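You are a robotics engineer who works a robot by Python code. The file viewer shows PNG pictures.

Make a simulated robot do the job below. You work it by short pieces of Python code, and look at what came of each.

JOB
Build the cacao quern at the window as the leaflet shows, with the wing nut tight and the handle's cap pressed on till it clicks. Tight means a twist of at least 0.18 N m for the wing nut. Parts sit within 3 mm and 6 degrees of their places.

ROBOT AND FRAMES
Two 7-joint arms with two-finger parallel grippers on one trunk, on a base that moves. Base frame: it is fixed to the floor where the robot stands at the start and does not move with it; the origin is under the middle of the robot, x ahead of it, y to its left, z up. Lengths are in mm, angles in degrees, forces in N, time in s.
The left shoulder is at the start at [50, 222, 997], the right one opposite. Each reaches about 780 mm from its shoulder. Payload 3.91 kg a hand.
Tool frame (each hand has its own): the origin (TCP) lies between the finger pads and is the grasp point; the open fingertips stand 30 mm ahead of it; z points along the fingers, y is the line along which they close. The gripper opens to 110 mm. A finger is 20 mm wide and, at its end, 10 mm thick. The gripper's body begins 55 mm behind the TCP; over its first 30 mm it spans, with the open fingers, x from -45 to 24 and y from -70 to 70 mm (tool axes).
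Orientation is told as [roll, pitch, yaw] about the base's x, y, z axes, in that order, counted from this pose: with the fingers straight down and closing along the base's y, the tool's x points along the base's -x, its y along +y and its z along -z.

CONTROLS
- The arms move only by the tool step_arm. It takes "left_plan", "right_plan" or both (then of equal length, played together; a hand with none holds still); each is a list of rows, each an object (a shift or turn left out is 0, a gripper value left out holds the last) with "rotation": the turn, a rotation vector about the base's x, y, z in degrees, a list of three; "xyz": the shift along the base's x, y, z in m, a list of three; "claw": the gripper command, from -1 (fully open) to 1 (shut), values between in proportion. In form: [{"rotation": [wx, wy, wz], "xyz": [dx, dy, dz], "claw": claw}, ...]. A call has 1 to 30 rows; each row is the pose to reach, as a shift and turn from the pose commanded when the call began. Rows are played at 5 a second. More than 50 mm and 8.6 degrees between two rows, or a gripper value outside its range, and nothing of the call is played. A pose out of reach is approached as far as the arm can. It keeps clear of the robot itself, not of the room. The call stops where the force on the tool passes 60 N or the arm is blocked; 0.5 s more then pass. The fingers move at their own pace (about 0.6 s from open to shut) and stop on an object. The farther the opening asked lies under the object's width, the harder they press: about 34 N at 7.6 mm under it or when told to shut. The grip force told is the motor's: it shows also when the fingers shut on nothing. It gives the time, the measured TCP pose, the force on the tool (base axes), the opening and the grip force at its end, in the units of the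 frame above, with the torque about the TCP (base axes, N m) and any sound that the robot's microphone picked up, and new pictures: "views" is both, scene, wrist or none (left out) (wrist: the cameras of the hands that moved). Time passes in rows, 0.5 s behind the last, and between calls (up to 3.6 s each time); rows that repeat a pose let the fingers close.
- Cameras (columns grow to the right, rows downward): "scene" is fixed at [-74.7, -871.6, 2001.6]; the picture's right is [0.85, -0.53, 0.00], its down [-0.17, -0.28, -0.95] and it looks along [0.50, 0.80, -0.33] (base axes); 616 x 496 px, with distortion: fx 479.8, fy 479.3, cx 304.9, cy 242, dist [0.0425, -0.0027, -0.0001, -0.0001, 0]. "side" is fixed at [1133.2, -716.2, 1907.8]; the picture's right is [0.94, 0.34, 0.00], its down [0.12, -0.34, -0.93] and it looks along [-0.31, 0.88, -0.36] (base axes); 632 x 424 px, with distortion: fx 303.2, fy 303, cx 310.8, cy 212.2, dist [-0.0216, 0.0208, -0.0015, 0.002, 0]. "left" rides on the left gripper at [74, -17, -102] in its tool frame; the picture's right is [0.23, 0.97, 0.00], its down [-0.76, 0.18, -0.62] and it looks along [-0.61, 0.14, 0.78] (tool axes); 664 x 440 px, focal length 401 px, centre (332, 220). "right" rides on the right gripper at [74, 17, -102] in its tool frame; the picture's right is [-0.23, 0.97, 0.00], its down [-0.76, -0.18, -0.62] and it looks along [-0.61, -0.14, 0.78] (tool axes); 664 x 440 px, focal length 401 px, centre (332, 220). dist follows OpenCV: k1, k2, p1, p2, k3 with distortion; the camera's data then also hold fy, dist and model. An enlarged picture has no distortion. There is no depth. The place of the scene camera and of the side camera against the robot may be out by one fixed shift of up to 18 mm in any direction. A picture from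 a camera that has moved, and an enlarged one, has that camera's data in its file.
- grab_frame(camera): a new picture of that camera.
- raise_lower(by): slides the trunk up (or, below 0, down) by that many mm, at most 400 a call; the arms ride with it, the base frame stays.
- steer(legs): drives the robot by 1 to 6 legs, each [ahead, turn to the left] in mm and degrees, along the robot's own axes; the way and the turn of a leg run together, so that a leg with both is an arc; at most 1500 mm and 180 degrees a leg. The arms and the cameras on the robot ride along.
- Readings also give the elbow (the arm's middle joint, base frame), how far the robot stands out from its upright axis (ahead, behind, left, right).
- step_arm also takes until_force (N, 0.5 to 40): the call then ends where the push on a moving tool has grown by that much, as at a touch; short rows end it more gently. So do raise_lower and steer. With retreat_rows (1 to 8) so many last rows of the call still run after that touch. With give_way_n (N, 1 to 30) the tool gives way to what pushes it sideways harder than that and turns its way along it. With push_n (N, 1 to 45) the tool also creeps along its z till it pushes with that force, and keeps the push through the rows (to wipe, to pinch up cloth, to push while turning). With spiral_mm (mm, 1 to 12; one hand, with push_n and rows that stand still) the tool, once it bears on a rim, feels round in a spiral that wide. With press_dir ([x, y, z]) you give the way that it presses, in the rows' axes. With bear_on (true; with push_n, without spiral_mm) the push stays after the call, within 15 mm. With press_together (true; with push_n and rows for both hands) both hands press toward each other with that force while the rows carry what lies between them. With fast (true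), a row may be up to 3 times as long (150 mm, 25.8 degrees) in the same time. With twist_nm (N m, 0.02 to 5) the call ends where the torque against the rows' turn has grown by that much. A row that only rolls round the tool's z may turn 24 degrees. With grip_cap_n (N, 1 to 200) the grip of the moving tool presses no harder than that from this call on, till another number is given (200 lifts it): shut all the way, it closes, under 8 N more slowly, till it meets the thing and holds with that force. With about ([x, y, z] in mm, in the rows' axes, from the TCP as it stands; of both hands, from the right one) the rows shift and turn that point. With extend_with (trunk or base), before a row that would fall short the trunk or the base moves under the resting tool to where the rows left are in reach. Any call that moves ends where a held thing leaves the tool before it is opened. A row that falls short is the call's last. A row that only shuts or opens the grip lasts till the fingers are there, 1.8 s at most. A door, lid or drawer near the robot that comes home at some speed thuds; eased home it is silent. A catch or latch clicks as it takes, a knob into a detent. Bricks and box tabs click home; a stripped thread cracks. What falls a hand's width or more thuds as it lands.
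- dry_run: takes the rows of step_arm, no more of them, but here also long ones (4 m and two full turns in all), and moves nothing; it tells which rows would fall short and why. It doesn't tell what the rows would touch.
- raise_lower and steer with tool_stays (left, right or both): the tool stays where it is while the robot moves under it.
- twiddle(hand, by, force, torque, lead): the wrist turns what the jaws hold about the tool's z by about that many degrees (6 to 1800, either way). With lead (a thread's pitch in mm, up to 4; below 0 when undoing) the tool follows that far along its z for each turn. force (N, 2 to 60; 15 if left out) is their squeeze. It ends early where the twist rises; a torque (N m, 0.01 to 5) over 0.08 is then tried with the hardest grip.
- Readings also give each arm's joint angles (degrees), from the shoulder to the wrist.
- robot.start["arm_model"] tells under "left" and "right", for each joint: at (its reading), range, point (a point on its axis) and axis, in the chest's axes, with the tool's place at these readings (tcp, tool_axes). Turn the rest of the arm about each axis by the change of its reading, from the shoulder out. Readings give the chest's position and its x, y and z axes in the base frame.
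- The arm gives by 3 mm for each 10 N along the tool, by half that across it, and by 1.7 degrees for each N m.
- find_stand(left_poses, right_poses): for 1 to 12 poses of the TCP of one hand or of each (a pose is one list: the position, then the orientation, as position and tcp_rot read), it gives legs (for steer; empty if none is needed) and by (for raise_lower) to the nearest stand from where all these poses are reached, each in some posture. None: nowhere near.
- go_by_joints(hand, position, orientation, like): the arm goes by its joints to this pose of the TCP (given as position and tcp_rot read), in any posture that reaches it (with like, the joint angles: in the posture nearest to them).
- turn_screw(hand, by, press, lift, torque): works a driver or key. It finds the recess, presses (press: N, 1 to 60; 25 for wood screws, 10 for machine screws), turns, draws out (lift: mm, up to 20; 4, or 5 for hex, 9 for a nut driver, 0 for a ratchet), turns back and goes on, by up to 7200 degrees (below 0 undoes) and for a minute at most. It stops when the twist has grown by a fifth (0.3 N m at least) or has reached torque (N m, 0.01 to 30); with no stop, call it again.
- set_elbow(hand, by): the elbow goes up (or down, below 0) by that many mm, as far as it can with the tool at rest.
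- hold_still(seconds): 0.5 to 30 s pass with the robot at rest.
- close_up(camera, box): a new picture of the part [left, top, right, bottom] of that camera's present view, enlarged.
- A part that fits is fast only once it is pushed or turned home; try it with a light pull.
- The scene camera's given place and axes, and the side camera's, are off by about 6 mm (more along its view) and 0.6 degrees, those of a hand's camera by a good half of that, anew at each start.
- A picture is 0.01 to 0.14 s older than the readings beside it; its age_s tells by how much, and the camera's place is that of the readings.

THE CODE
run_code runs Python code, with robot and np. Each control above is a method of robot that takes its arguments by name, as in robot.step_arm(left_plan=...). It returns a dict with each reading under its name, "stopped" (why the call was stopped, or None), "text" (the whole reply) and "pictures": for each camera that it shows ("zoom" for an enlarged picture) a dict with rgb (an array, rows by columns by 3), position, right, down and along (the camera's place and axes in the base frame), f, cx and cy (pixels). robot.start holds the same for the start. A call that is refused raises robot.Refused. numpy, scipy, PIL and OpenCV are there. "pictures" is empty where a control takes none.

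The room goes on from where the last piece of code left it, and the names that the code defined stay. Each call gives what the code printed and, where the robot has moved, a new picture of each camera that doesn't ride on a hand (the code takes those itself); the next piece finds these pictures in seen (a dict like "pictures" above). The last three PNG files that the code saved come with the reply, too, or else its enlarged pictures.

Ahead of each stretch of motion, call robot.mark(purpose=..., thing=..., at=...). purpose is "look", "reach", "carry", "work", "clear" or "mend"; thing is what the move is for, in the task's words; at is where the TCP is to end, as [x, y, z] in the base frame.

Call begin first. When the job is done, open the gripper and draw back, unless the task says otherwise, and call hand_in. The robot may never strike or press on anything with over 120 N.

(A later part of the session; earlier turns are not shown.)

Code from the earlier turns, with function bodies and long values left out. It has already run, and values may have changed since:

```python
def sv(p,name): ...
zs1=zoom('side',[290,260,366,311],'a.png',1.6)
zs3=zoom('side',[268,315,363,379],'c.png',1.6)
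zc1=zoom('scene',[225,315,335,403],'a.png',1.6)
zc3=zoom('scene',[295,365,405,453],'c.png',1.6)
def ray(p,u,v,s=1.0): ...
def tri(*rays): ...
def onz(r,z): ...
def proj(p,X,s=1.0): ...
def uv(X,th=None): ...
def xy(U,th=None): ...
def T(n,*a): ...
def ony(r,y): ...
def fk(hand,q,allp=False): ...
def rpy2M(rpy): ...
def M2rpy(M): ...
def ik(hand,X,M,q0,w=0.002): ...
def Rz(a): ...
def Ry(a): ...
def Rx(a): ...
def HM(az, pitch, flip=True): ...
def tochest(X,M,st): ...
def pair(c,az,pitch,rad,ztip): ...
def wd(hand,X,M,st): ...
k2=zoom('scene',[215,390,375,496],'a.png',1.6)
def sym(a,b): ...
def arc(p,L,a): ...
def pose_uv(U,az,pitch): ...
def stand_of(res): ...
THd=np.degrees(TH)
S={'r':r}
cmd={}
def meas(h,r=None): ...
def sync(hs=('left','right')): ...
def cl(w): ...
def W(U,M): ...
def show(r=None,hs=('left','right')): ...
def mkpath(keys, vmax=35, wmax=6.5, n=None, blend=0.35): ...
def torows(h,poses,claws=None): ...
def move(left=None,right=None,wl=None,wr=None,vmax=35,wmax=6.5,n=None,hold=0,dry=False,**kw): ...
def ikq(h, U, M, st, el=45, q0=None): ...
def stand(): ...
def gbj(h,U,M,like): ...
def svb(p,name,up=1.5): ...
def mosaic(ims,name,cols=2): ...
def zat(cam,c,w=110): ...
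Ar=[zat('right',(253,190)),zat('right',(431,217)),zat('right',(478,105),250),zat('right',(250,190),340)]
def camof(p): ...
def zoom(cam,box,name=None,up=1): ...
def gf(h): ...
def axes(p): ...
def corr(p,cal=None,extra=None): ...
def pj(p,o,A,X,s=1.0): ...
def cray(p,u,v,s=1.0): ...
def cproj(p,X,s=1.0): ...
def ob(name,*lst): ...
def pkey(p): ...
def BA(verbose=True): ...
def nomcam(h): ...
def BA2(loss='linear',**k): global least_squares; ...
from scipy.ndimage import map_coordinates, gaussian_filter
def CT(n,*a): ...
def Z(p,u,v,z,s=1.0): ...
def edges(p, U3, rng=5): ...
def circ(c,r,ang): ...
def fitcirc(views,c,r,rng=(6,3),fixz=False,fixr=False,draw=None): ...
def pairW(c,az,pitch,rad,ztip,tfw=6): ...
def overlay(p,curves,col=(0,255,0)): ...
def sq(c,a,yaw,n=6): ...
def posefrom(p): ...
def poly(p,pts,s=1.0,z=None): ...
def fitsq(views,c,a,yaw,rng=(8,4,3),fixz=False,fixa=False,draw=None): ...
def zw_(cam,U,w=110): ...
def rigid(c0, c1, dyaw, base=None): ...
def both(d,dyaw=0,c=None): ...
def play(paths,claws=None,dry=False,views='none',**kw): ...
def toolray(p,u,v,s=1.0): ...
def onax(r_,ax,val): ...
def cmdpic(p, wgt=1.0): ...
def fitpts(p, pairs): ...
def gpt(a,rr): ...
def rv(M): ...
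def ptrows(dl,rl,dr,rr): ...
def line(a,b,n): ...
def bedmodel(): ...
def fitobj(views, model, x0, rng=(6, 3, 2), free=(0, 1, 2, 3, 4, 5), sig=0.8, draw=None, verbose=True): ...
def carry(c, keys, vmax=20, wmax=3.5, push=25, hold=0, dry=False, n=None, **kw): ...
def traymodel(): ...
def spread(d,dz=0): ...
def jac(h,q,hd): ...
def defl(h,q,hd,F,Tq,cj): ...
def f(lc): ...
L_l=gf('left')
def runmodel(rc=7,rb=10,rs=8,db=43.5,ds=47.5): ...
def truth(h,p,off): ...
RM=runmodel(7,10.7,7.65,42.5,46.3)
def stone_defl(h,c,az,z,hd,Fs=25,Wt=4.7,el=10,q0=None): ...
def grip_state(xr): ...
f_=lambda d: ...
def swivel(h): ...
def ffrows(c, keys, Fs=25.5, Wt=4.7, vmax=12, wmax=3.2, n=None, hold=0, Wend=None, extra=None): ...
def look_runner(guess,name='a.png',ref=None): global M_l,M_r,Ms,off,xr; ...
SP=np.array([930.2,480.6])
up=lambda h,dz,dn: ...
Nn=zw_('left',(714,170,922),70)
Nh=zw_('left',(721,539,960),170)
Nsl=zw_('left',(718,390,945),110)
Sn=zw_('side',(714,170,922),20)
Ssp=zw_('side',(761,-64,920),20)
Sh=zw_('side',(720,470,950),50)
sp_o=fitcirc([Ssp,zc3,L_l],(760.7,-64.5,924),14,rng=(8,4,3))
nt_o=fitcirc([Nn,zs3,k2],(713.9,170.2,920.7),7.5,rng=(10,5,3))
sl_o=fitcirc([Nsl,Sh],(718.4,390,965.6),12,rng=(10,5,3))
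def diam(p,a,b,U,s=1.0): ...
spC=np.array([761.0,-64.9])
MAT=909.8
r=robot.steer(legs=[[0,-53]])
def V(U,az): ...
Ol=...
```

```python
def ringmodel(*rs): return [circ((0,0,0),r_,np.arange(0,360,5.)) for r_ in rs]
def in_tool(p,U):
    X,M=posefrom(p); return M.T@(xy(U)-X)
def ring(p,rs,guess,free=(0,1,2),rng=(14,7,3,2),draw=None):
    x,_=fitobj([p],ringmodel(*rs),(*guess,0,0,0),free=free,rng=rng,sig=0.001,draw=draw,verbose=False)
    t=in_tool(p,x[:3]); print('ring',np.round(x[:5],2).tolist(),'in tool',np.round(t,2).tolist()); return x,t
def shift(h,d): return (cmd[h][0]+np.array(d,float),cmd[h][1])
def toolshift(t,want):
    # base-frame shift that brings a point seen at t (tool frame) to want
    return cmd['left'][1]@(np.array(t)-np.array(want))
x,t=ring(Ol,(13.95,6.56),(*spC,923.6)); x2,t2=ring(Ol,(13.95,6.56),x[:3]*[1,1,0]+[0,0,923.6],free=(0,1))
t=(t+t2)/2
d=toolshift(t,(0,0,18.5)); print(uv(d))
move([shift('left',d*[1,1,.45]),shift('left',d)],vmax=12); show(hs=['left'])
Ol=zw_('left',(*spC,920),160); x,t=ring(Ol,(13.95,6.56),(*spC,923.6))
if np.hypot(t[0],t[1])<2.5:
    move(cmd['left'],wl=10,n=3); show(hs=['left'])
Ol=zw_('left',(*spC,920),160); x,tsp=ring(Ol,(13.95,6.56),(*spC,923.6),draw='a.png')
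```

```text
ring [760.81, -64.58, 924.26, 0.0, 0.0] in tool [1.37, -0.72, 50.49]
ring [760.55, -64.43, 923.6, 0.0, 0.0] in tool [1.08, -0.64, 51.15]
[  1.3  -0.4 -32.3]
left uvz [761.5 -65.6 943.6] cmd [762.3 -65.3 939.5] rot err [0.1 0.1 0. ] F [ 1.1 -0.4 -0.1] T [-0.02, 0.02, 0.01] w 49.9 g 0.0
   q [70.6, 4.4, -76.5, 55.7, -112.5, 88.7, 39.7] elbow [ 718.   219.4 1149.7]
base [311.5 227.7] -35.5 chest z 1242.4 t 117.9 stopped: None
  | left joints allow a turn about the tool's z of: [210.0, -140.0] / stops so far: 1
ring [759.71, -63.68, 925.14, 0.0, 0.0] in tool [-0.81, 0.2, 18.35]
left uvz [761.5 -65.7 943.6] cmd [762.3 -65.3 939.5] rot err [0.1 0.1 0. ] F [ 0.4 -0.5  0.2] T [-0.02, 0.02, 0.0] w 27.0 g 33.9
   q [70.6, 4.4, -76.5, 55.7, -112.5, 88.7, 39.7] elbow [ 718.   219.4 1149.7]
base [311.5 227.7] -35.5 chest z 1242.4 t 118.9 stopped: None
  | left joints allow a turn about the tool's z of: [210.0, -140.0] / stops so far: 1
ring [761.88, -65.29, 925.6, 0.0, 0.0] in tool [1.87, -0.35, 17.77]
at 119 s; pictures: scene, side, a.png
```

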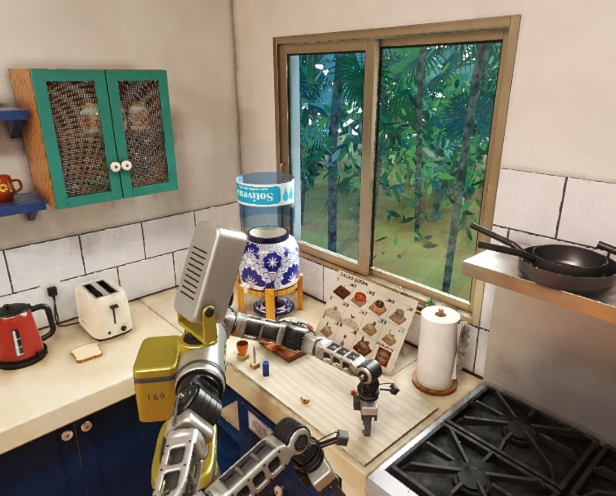

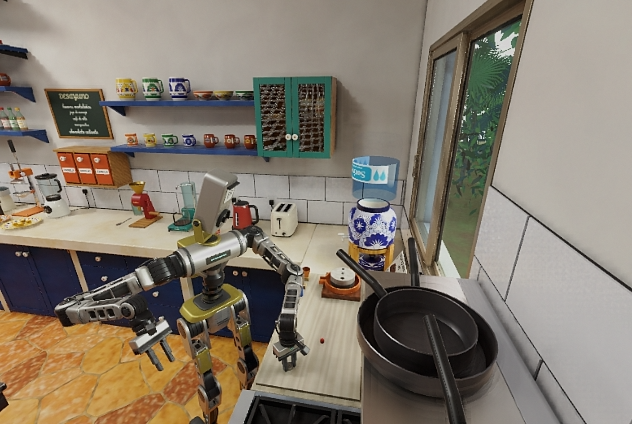

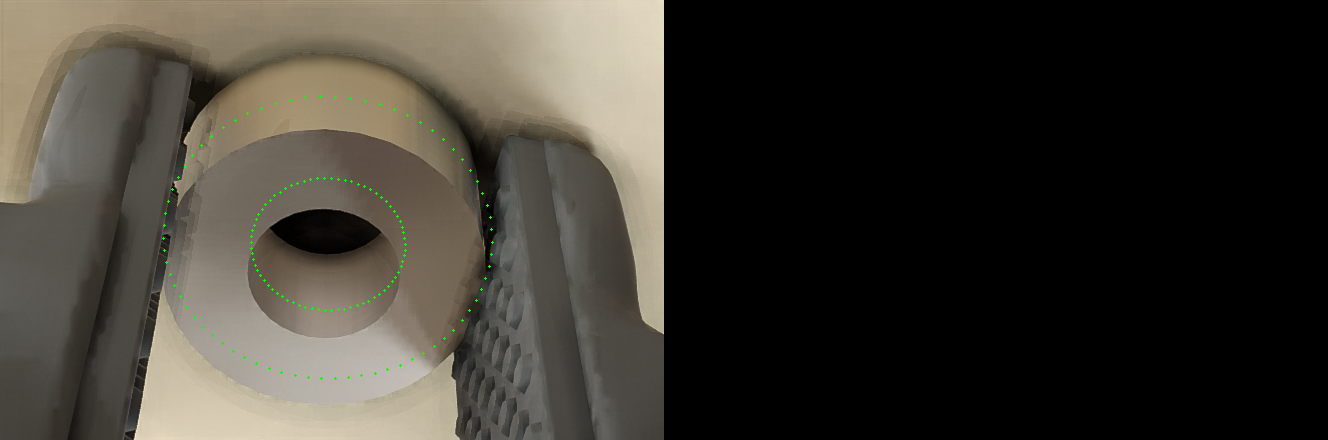

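```python
def coarse(p,model,guess,span=5,step=0.4):
    img=gaussian_filter(np.asarray(p['rgb']).astype(float),(2,2,0)); gy,gx=np.gradient(img,axis=(0,1)); o,A=corr(p); Qb=Rz(THd)
    pts=np.concatenate(model); tan=np.concatenate([np.gradient(c,axis=0) for c in model]); tan/=np.linalg.norm(tan,axis=1)[:,None]
    best=(-1,None); H,Wd=img.shape[:2]
    for du in np.arange(-span,span+.01,step):
        for dv in np.arange(-span,span+.01,step):
            c=np.array(guess[:3],float)+[du,dv,0]; q=pj(p,o,A,(pts+c)@Qb.T); t=pj(p,o,A,(pts+c+tan*.2)@Qb.T)-q; t/=np.linalg.norm(t,axis=1)[:,None]
            ix=np.clip(np.round(q[:,0]).astype(int),0,Wd-1); iy=np.clip(np.round(q[:,1]).astype(int),0,H-1)
            sc=np.minimum(np.linalg.norm(gx[iy,ix]*t[:,1:2]-gy[iy,ix]*t[:,0:1],axis=1),5).sum()
            if sc>best[0]: best=(sc,c)
    return best[1]
def ring(p,rs,guess,free=(0,1,2),rng=(6,3,2),draw=None,span=5):
    m=ringmodel(*rs); g=coarse(p,m,guess,span) if span else np.array(guess,float)
    x,_=fitobj([p],m,(*g,0,0,0),free=free,rng=rng,sig=0.001,draw=draw,verbose=False)
    t=in_tool(p,x[:3]); print('ring',np.round(x[:5],2).tolist(),'in tool',np.round(t,2).tolist()); return x,t
def from_tool(p,t):
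    X,M=posefrom(p); return uv(X+M@np.array(t,float))
def ztool(t,w=160):
    p=gf('left'); return zat('left',cproj(p,xy(from_tool(p,t))),w)
x,tsp=ring(Ol,(13.95,6.56),from_tool(Ol,(-.8,0,18.4)),draw='b.png')
# hover: spacer's underside 12 mm above the spindle's tip
zc=1031.7+12+14+tsp[2]
ks=[V((765,-30,1000),-43),V((880,330,zc+12),-18),V((*SP,zc),-5)]
t_=move(ks,vmax=38,dry=True)['text']; print(t_)
if t_.startswith('every'):
    robot.mark(purpose='carry',thing='spacer',at=[float(v) for v in xy([*SP,1039])])
    move(ks,vmax=38); show(hs=['left'])
    P_l=gf('left'); Pl=ztool((0,0,35),200); Ps=zw_('side',(*SP,1040),40); Pc=zw_('scene',(*SP,1040),40)
    mosaic([P_l,Pl,Ps,Pc],'a.png')
```

```text
ring [759.71, -63.47, 925.8, 0.0, 0.0] in tool [-0.96, -0.1, 17.57]
every row is in reach
left uvz [ 929.8  480.6 1077.5] cmd [ 930.2  480.6 1075.3] rot err [ 0.2 -0.2 -0.1] F [ 0.5  0.6 -0.3] T [0.0, 0.01, 0.01] w 27.0 g 34.4
   q [60.8, 90.0, -56.0, 85.6, -90.7, 94.6, 25.9] elbow [ 669.8  613.  1244.4]
base [311.5 227.7] -35.5 chest z 1242.4 t 123.2 stopped: None
  | left joints allow a turn about the tool's z of: [190.0, -140.0] / stops so far: 1
at 123 s; pictures: scene, side, b.png, a.png
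```

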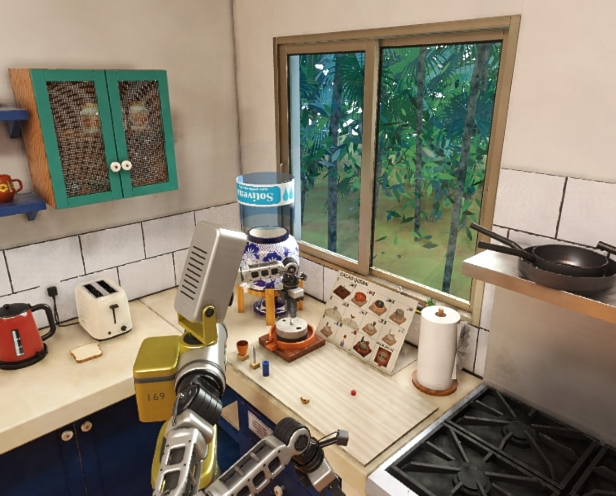

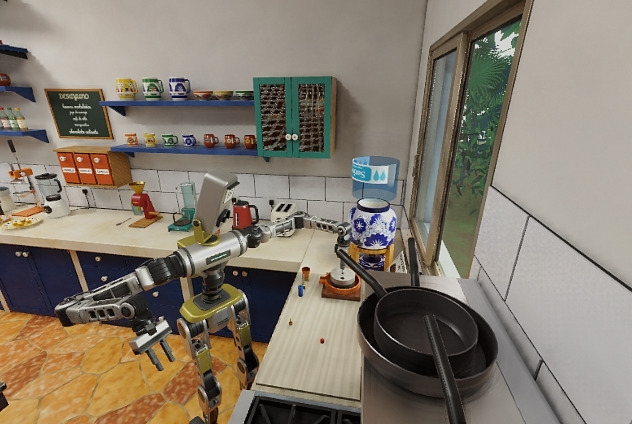

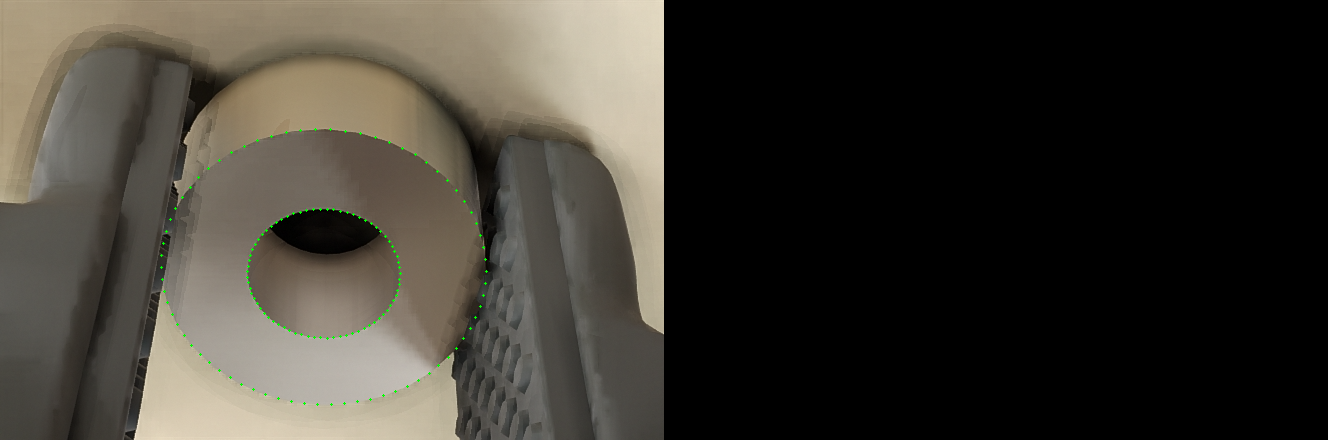

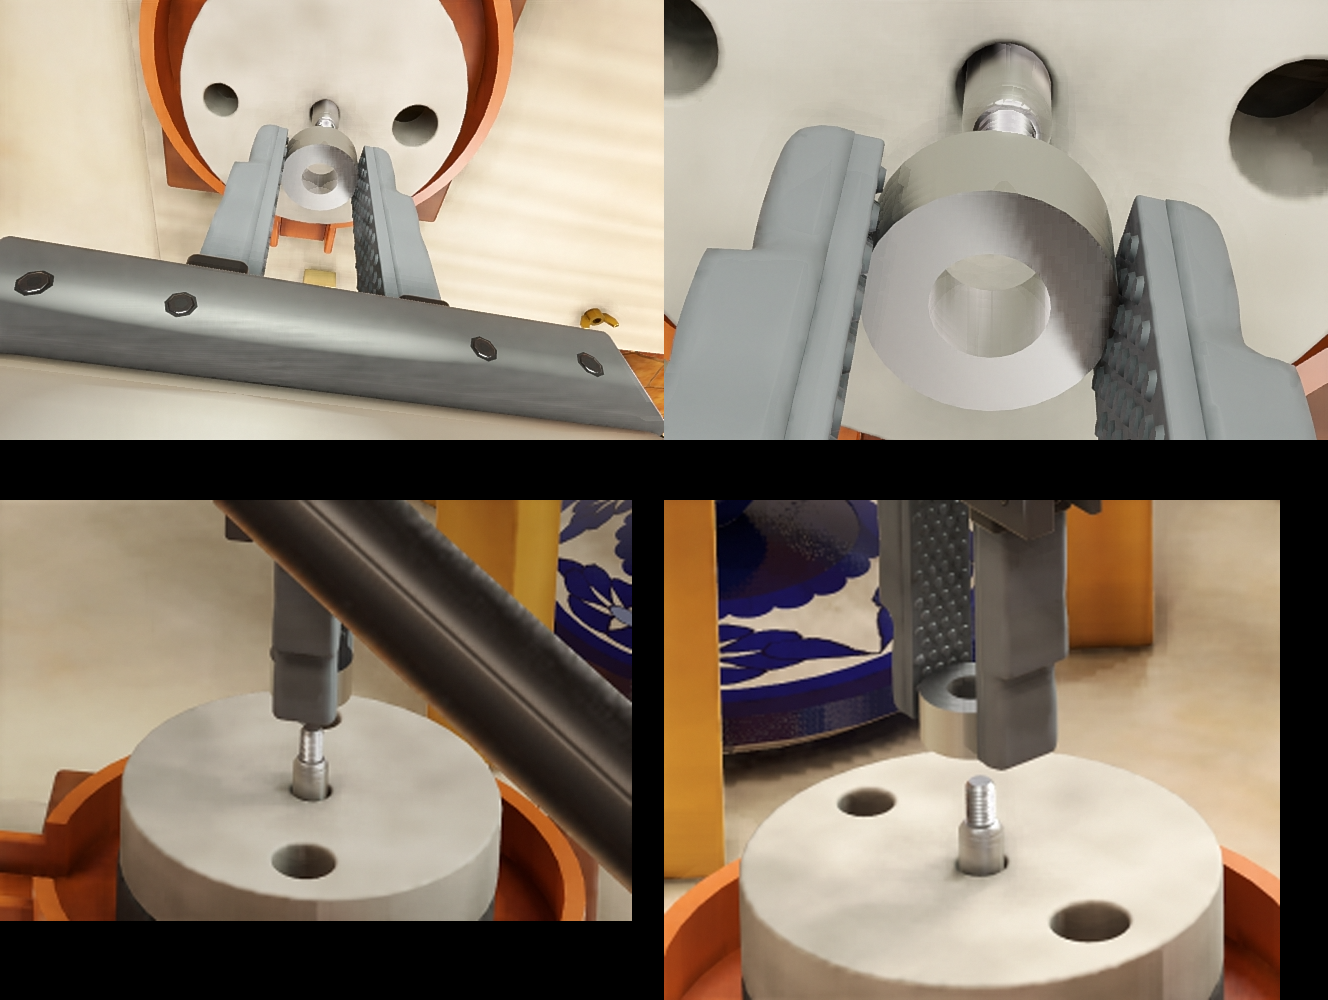

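```python
def quern(p,yaw=180.3,draw=None,zfix=False):
    x,_=fitobj([p],RM,(*SP,1007,0,0,yaw),free=(0,1,2,5),rng=(8,4,3,2),sig=0.001,draw=draw,verbose=False)
    print('runner',np.round(x,2).tolist()); return x
xq=quern(P_l,draw='a.png')
x,tsp=ring(Pl,(13.95,6.56),from_tool(Pl,(-.9,0,17.6)),span=2)
# fixed cameras: the spindle's tip against the runner's centre
xs_,_=fitobj([Ps,Pc],RM,(931,480,1006.6,0,0,180.3),free=(0,1,2,5),rng=(6,4,3,2),sig=0.001)
tipf=CT('tip',(Ps,311,729-500),(Pc,980-664,780-500)); shf=CT('shoulder',(Ps,311,762-500),(Pc,981-664,825-500))
print('spindle - runner',tipf-xs_[:3],shf-xs_[:3])
print('spacer - runner',x[:3]-xq[:3])
print('tool axis tilt',Rz(-THd)@posefrom(Pl)[1][:,2]*57.3)
```

```text
runner [929.95, 480.84, 1006.89, 0.0, 0.0, 180.13]
ring [928.07, 481.23, 1060.06, 0.0, 0.0] in tool [-1.1, -0.08, 17.81]
obj [930.83, 479.95, 1006.66, 0.0, 0.0, 180.36] inl 333 / 361 {'scene': [0.0, 0.0, 0.0], 'side': [-0.0, -0.0, -0.0]}
tip [ 930.3  478.9 1032.2] [0.6 0.6]
shoulder [ 930.6  479.4 1018.6] [0.3 0.3]
spindle - runner [-0.6 -1.1 25.5] [-0.2 -0.6 11.9]
spacer - runner [-1.9  0.4 53.2]
tool axis tilt [  0.2   0.1 -57.3]
at 123 s; pictures: a.png
```

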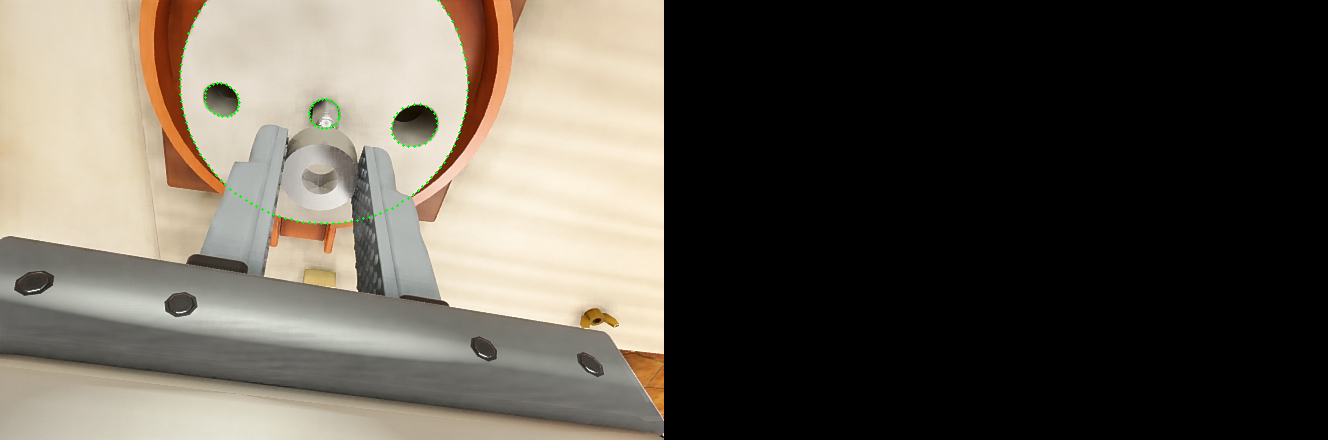

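```python
SPOFF=np.array([-0.2,-0.6,0])
d=xy(np.r_[(xq[:3]+SPOFF-x[:3])[:2],0]); z_start=S['r']['left_position'][2]
move([shift('left',d+[0,0,-8]),shift('left',d+[0,0,-43])],vmax=5,until_force=4); show(hs=['left'])
print('went down',z_start-S['r']['left_position'][2])
P_l=gf('left'); Pl=ztool((0,0,15),200); Ps=zw_('side',(*SP,1020),40); Pc=zw_('scene',(*SP,1020),40)
xq=quern(P_l); x,tsp=ring(Pl,(13.95,6.56),from_tool(Pl,tsp),span=2); print('spacer - runner',x[:3]-xq[:3])
mosaic([P_l,Pl,Ps,Pc],'a.png')
```

```text
left uvz [ 931.8  478.5 1040.2] cmd [ 931.9  479.6 1040.1] rot err [ 0.2 -0.2 -0.1] F [ 0.1  0.9 -0.7] T [0.01, -0.01, -0.03] w 27.0 g 34.0
   q [56.7, 89.6, -59.0, 85.4, -90.3, 87.6, 25.9] elbow [ 673.2  611.  1241.2]
base [311.5 227.7] -35.5 chest z 1242.3 t 126.2 stopped: stopped in row 11 (left hand): the force on the tool changed by as much as was asked; the commanded pose now lies on the row's line, as far along as the tool got
  | left joints allow a turn about the tool's z of: [190.0, -140.0] / stops so far: 1 / stopped in row 11 (left hand): the force on the tool changed by as much as was asked; the commanded pose now lies on the row's line, as far along as the tool got
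went down 37.299999999999955
runner [929.93, 481.35, 1008.24, 0.0, 0.0, 180.06]
ring [929.59, 479.97, 1023.26, 0.0, 0.0] in tool [-1.07, -0.09, 17.78]
spacer - runner [-0.3 -1.4 15. ]
at 126 s; pictures: scene, side, a.png
```

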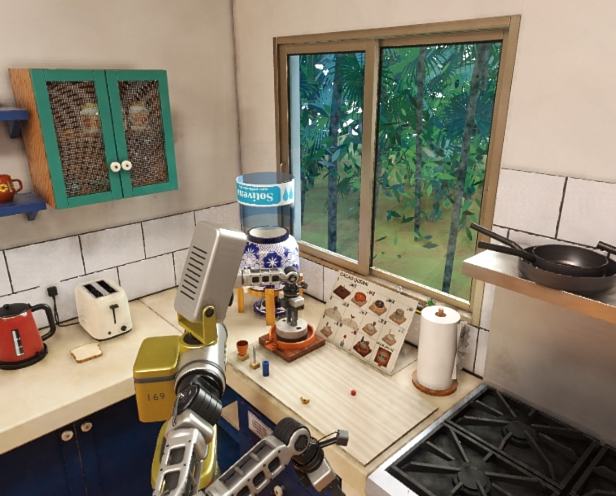

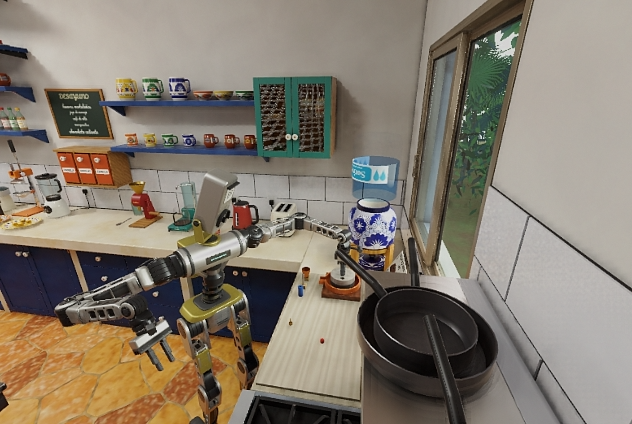

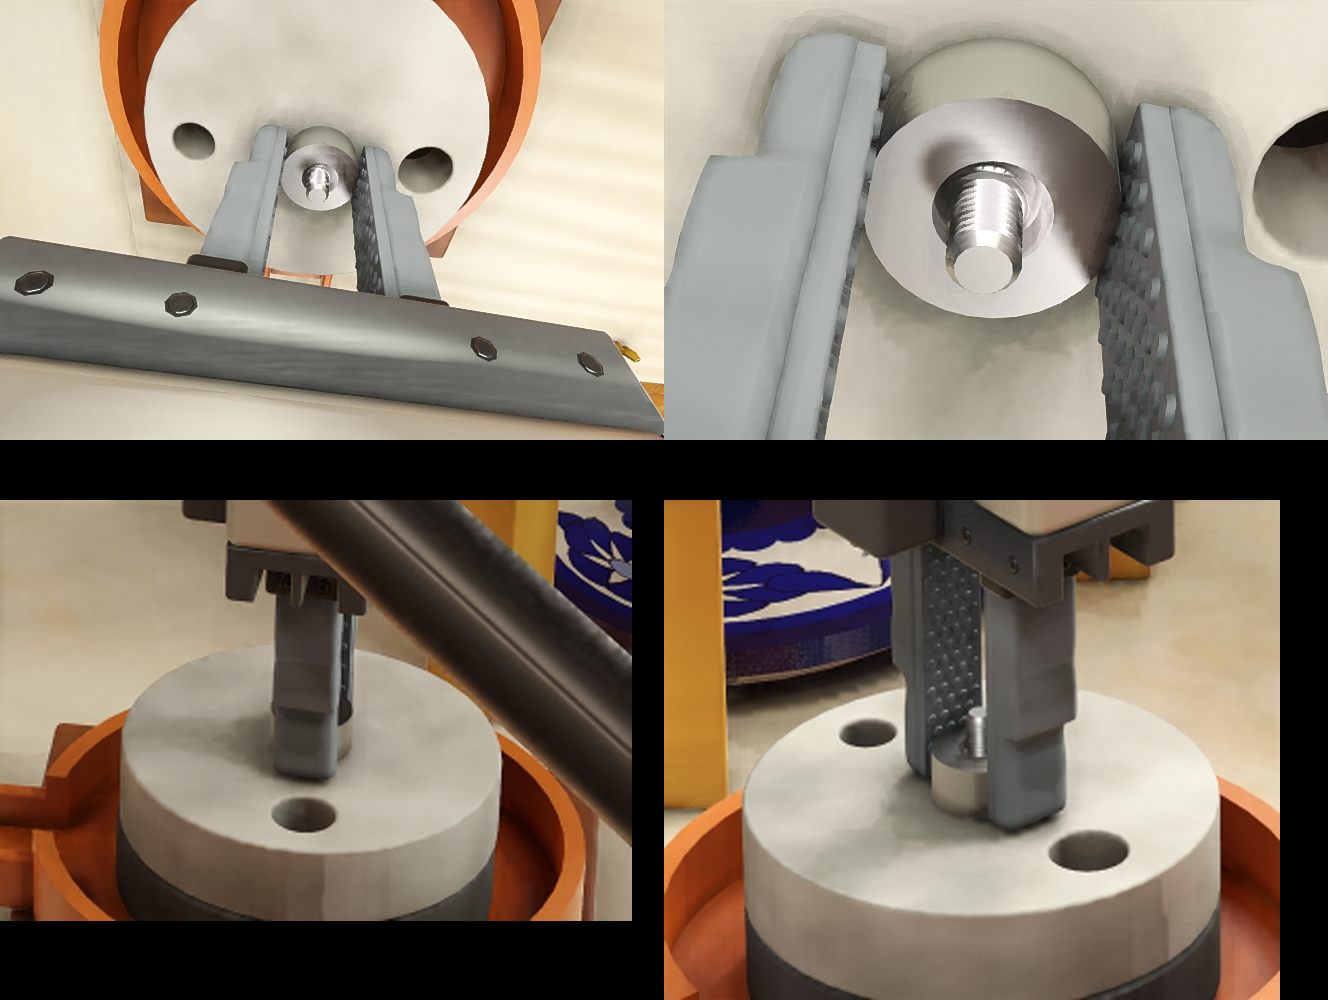

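```python
print('tip - runner',Z(Pl,318,268,xq[2]+25.3)-xq[:3])
ntC=np.array([713.3,169.9]); ntAz=-73.2
robot.mark(purpose='clear',thing='spacer',at=[float(v) for v in cmd['left'][0]+[0,0,50]])
p_=[shift('left',[0,0,-.8])]*2+[shift('left',[0,0,z]) for z in (8,25,45)]
play({'left':p_},{'left':[cl(42)]*5})
ks=[V((880,390,1092),-20),V((725,190,1010),-68),V((*ntC,MAT+66),ntAz)]
t_=move(ks,dry=True)['text']; print(t_)
robot.mark(purpose='reach',thing='wing nut',at=[float(v) for v in xy([*ntC,MAT+32])])
move(ks,vmax=35); show(hs=['left'])
O_l=gf('left'); Ol=zw_('left',(*ntC,920),160); Ps=zw_('side',(*SP,1020),40); Pc=zw_('scene',(*SP,1020),40)
mosaic([O_l,Ol,Ps,Pc],'a.png')
```

```text
tip - runner [-0.4 -0.6 25.3]
every row is in reach
left uvz [712.3 168.4 976. ] cmd [713.3 169.9 975.8] rot err [ 0.2 -0.1 -0. ] F [ 0.7 -0.1  0. ] T [0.0, 0.01, -0.01] w 42.1 g 0.0
   q [58.1, 50.1, -68.8, 121.9, -109.3, 97.0, 29.0] elbow [ 755.6  453.9 1138.6]
base [311.5 227.7] -35.5 chest z 1240.9 t 131.1 stopped: None
  | left joints allow a turn about the tool's z of: [200.0, -150.0] / stops so far: 1
at 131 s; pictures: scene, side, a.png
```

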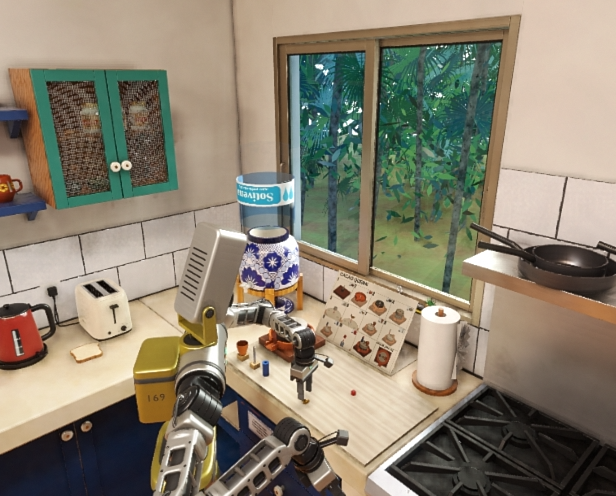

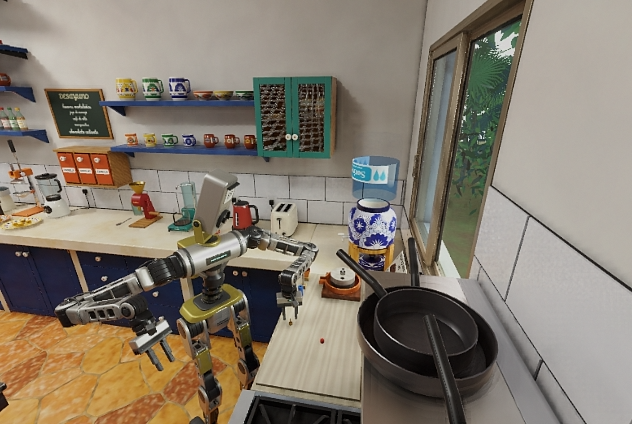

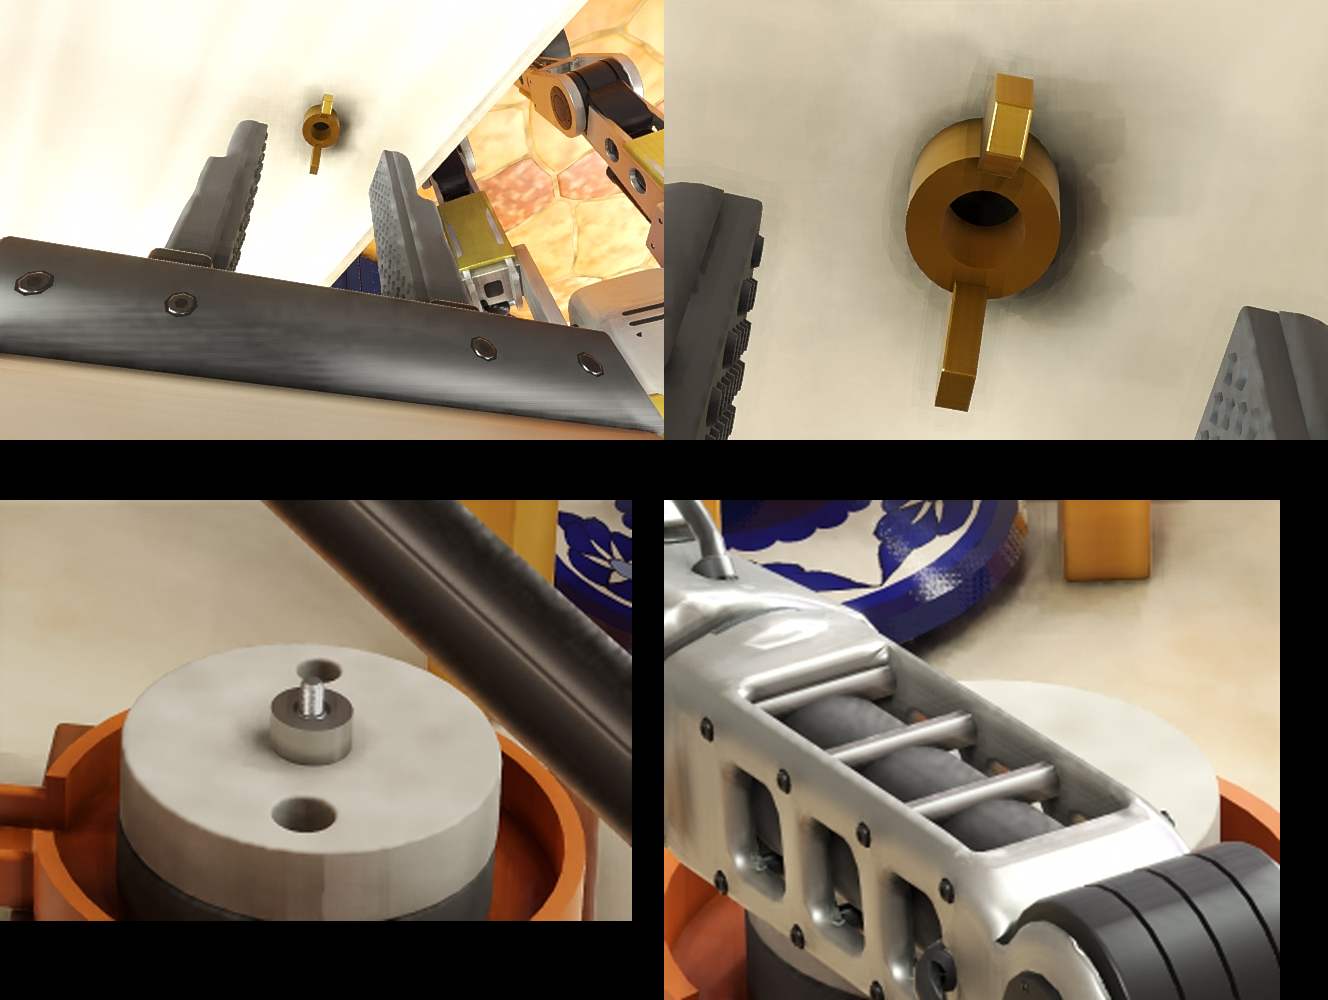

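```python
g=Z(Ol,983-664,229,920.6)
a=fitcirc([Ol],g,8.1,rng=(8,4,3),fixz=True); b_=fitcirc([Ol],a[:3],4.4,rng=(8,4,3),fixz=True)
print('wing tips in tool',in_tool(Ol,Z(Ol,1014-664,91,929.5)),in_tool(Ol,Z(Ol,955-664,392,929.5)))
NR=(a[3],b_[3]); t=in_tool(Ol,a[:3]); print(t)
d=toolshift(t,(0,0,21.2)); print(uv(d))
move([shift('left',d*[1,1,.45]),shift('left',d)],wl=34,vmax=12); show(hs=['left'])
Ol=ztool((0,0,21),160); x,t=ring(Ol,NR,from_tool(Ol,(0,0,21.2)),free=(0,1),span=3,draw='a.png')
x,t3=ring(Ol,NR,x[:3],span=0)
Os=zw_('side',(*ntC,925),30); Oc=zw_('scene',(*ntC,925),30); mosaic([Ol,Os,Oc],'b.png')
```

```text
circle [714.17, 171.51, 920.6, 7.96] inliers 76 / 83
circle [714.16, 171.52, 920.6, 4.37] inliers 79 / 82
wing tips in tool [18.2 -1.6 45.2] [-14.6  -0.3  45.3]
[-0.3 -0.7 54.2]
[  0.6   0.5 -33. ]
left uvz [713.8 169.6 943.7] cmd [713.9 170.4 942.8] rot err [ 0.2 -0.1 -0. ] F [0.3 0.6 0. ] T [-0.02, -0.01, 0.01] w 34.1 g 0.1
   q [54.8, 49.8, -71.1, 119.6, -113.7, 93.2, 27.6] elbow [ 746.6  457.4 1126.2]
base [311.5 227.7] -35.5 chest z 1240.9 t 132.5 stopped: None
  | left joints allow a turn about the tool's z of: [200.0, -160.0] / stops so far: 1
ring [713.37, 170.23, 921.59, 0.0, 0.0] in tool [0.31, -0.28, 21.2]
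ring [713.1, 170.76, 920.61, 0.0, 0.0] in tool [-0.27, -0.17, 22.18]
at 132 s; pictures: scene, side, a.png, b.png
```

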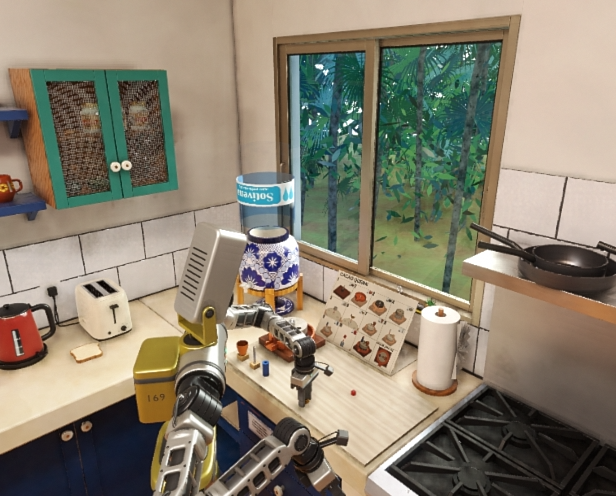

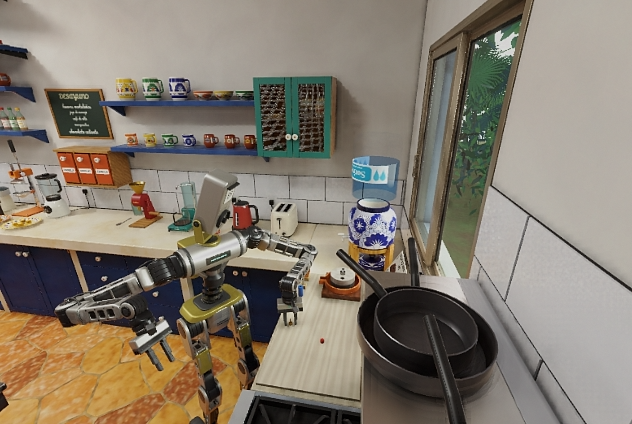

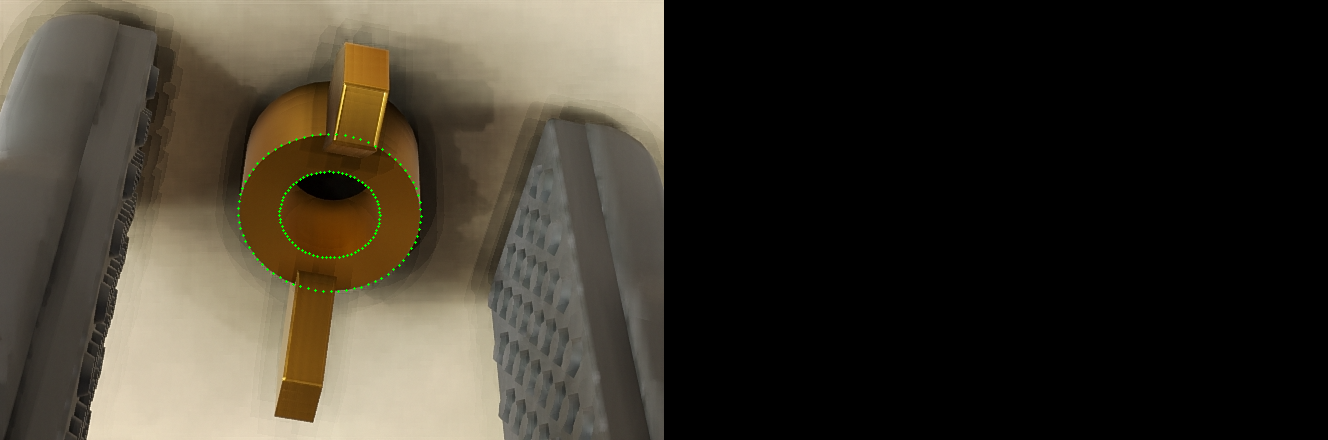

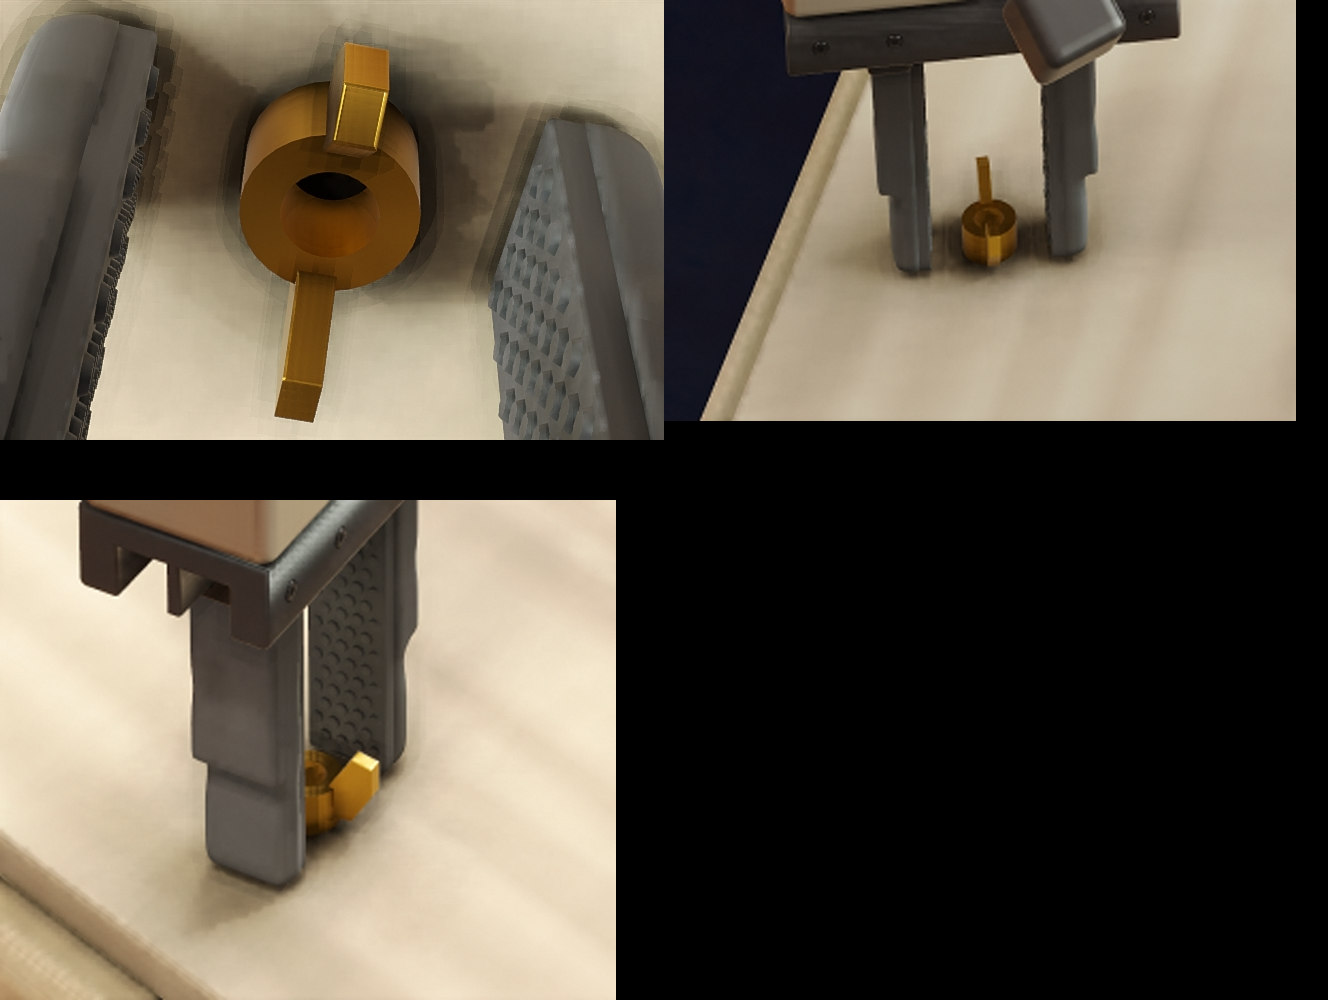

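```python
move(cmd['left'],wl=0,n=3); show(hs=['left'])
Ol=ztool((0,0,21),160); x,tn=ring(Ol,NR,from_tool(Ol,(0,0,22)),span=2,draw='b.png')
if 12<S['r']['left_width']<18:
    zc=1032+9+11+22-1.5
    ks=[V((718,190,1000),-60),V((860,400,zc+15),35),V((*(SP+[1.2,-.8]),zc),70)]
    t_=move(ks,vmax=38,wmax=7.5,dry=True)['text']; print(t_)
    if t_.startswith('every'):
        robot.mark(purpose='carry',thing='wing nut',at=[float(v) for v in xy([*SP,1062])])
        move(ks,vmax=38,wmax=7.5); show(hs=['left'])
        P_l=gf('left'); Pl=ztool((0,0,32),160); Ps=zw_('side',(*SP,1040),40); Pc=zw_('scene',(*SP,1040),40)
        mosaic([P_l,Pl,Ps,Pc],'a.png')
        xq=quern(P_l); x,tn=ring(Pl,NR,from_tool(Pl,tn),span=2); print('nut - runner',x[:3]-xq[:3])
```

```text
left uvz [713.8 169.6 943.6] cmd [713.9 170.4 942.8] rot err [ 0.2 -0.1 -0. ] F [ 0.8 -0.5 -0.4] T [0.0, 0.02, 0.01] w 15.0 g 34.0
   q [54.8, 49.8, -71.1, 119.6, -113.7, 93.2, 27.6] elbow [ 746.6  457.4 1126.2]
base [311.5 227.7] -35.5 chest z 1240.9 t 133.4 stopped: None
  | left joints allow a turn about the tool's z of: [200.0, -160.0] / stops so far: 1
ring [713.06, 170.79, 920.93, 0.0, 0.0] in tool [-0.3, -0.14, 21.76]
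every row is in reach
left uvz [ 929.9  479.8 1072.2] cmd [ 931.4  479.8 1072.5] rot err [ 0.3 -0.1  0.1] F [-0.4 -0.4 -1.1] T [0.0, 0.0, 0.04] w 15.0 g 33.6
   q [54.5, 89.6, -50.0, 85.3, -90.9, 94.6, 101.1] elbow [ 675.2  611.9 1239.1]
base [311.5 227.7] -35.5 chest z 1240.9 t 138.3 stopped: None
  | left joints allow a turn about the tool's z of: [270.0, -70.0] / stops so far: 1
runner [930.24, 483.02, 1006.27, 0.0, 0.0, 180.21]
ring [929.48, 481.67, 1049.96, 0.0, 0.0] in tool [-0.35, -0.12, 21.9]
nut - runner [-0.8 -1.3 43.7]
at 138 s; pictures: scene, side, b.png, a.png
```

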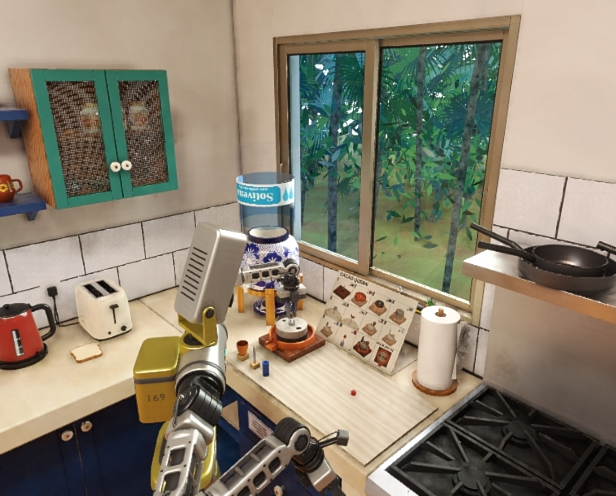

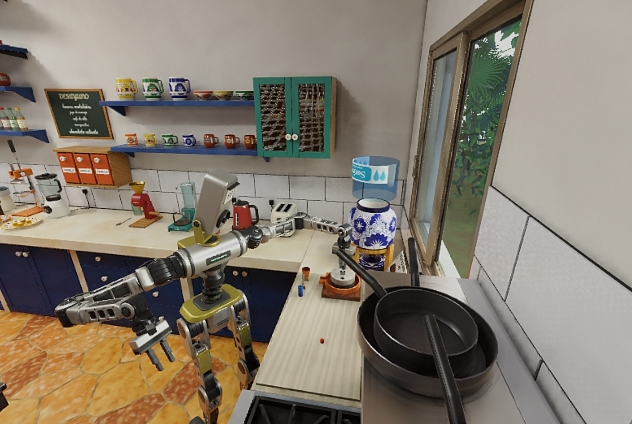

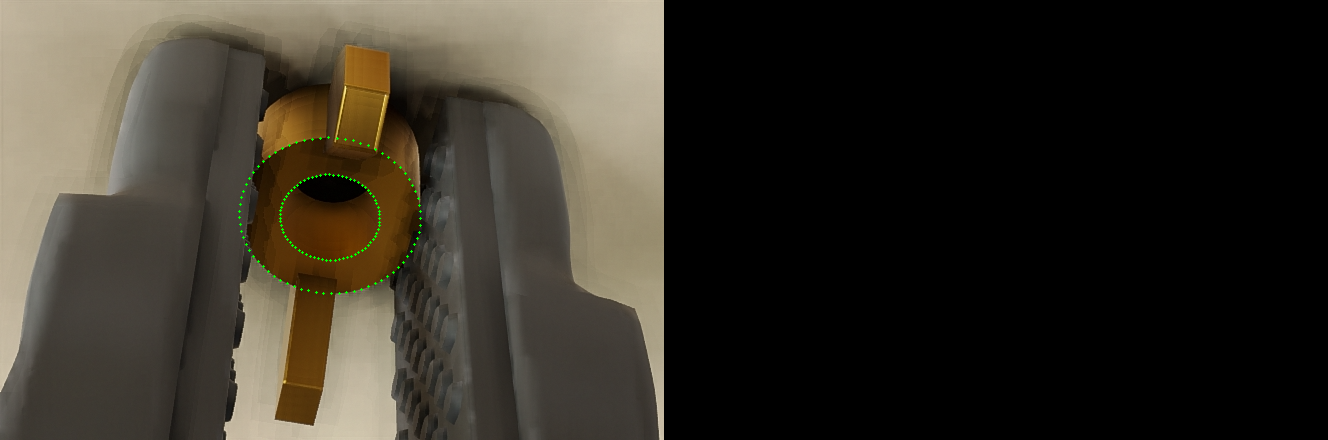

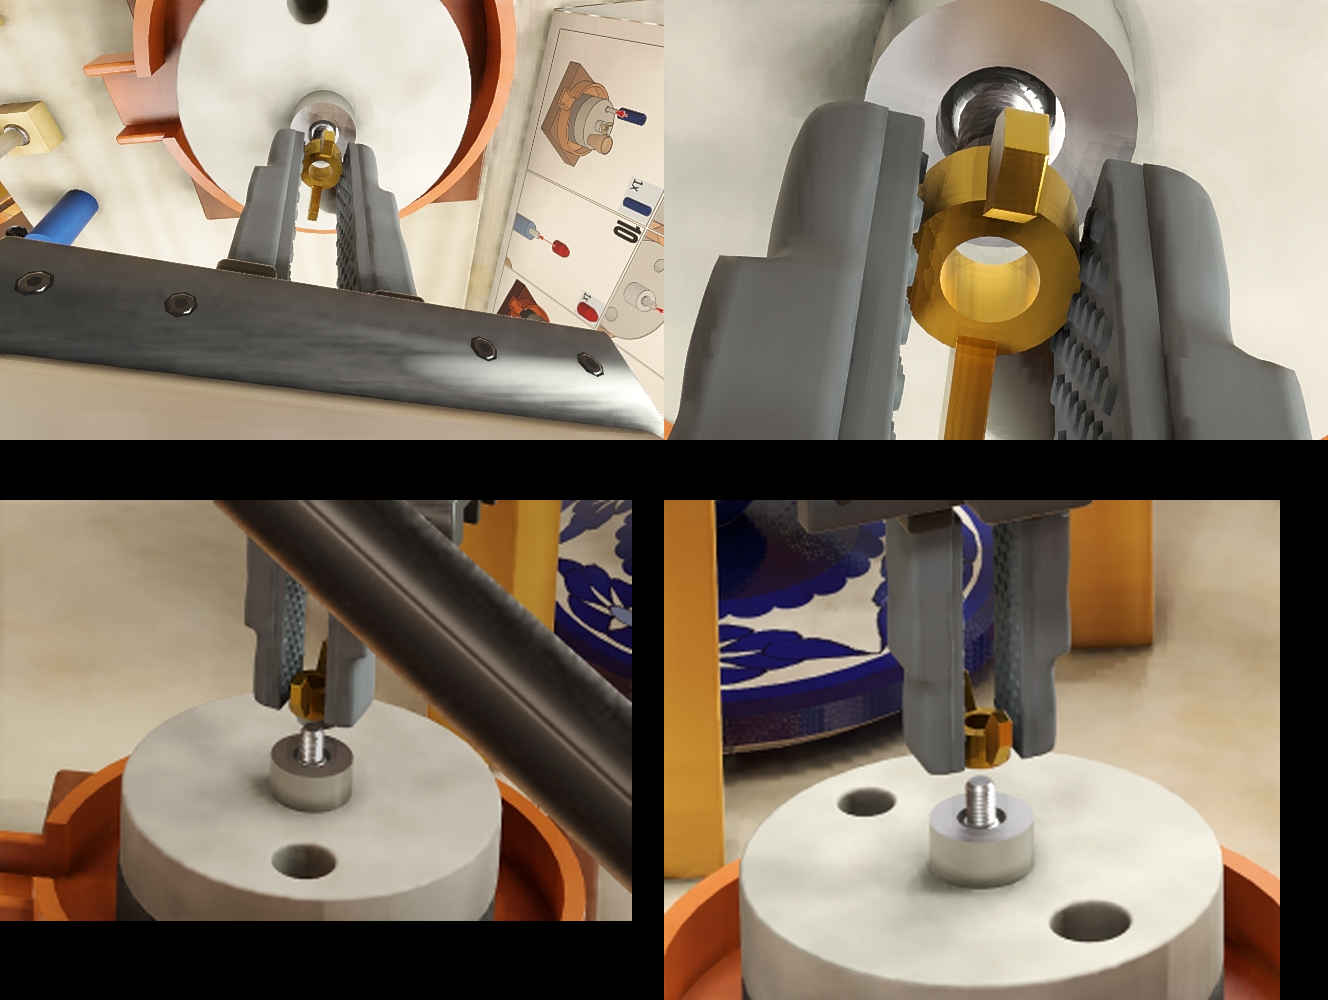

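```python
d=xy([0.35,0.55,0]); z_start=S['r']['left_position'][2]
move([shift('left',d+[0,0,-3]),shift('left',d+[0,0,-19])],vmax=2.0,until_force=3); show(hs=['left'])
def look_nut(name='a.png',yaw=180.3):
    global P_l,Pl,Ps,Pc,xq,x,tn
    P_l=gf('left'); Pl=ztool((0,0,24),160); Ps=zw_('side',(*SP,1030),40); Pc=zw_('scene',(*SP,1030),40)
    mosaic([P_l,Pl,Ps,Pc],name)
    xq=quern(P_l,yaw); x,tn=ring(Pl,NR,from_tool(Pl,tn),span=2); print('nut - runner',x[:3]-xq[:3])
look_nut()
```

```text
left uvz [ 930.   479.9 1057. ] cmd [ 931.8  480.4 1057. ] rot err [0.2 0.1 0. ] F [-0.1  1.4  0. ] T [-0.01, 0.04, -0.01] w 15.0 g 34.4
   q [52.8, 89.7, -51.3, 85.4, -90.6, 91.7, 101.0] elbow [ 675.2  611.9 1239.1]
base [311.5 227.7] -35.5 chest z 1240.9 t 141.1 stopped: stopped in row 12 (left hand): the force on the tool changed by as much as was asked; the commanded pose now lies on the row's line, as far along as the tool got
  | left joints allow a turn about the tool's z of: [270.0, -70.0] / stops so far: 1 / stopped in row 12 (left hand): the force on the tool changed by as much as was asked; the commanded pose now lies on the row's line, as far along as the tool got
runner [930.12, 481.7, 1006.52, 0.0, 0.0, 180.09]
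ring [929.81, 481.18, 1035.03, 0.0, 0.0] in tool [-0.21, -0.15, 21.71]
nut - runner [-0.3 -0.5 28.5]
at 141 s; pictures: scene, side, a.png
```

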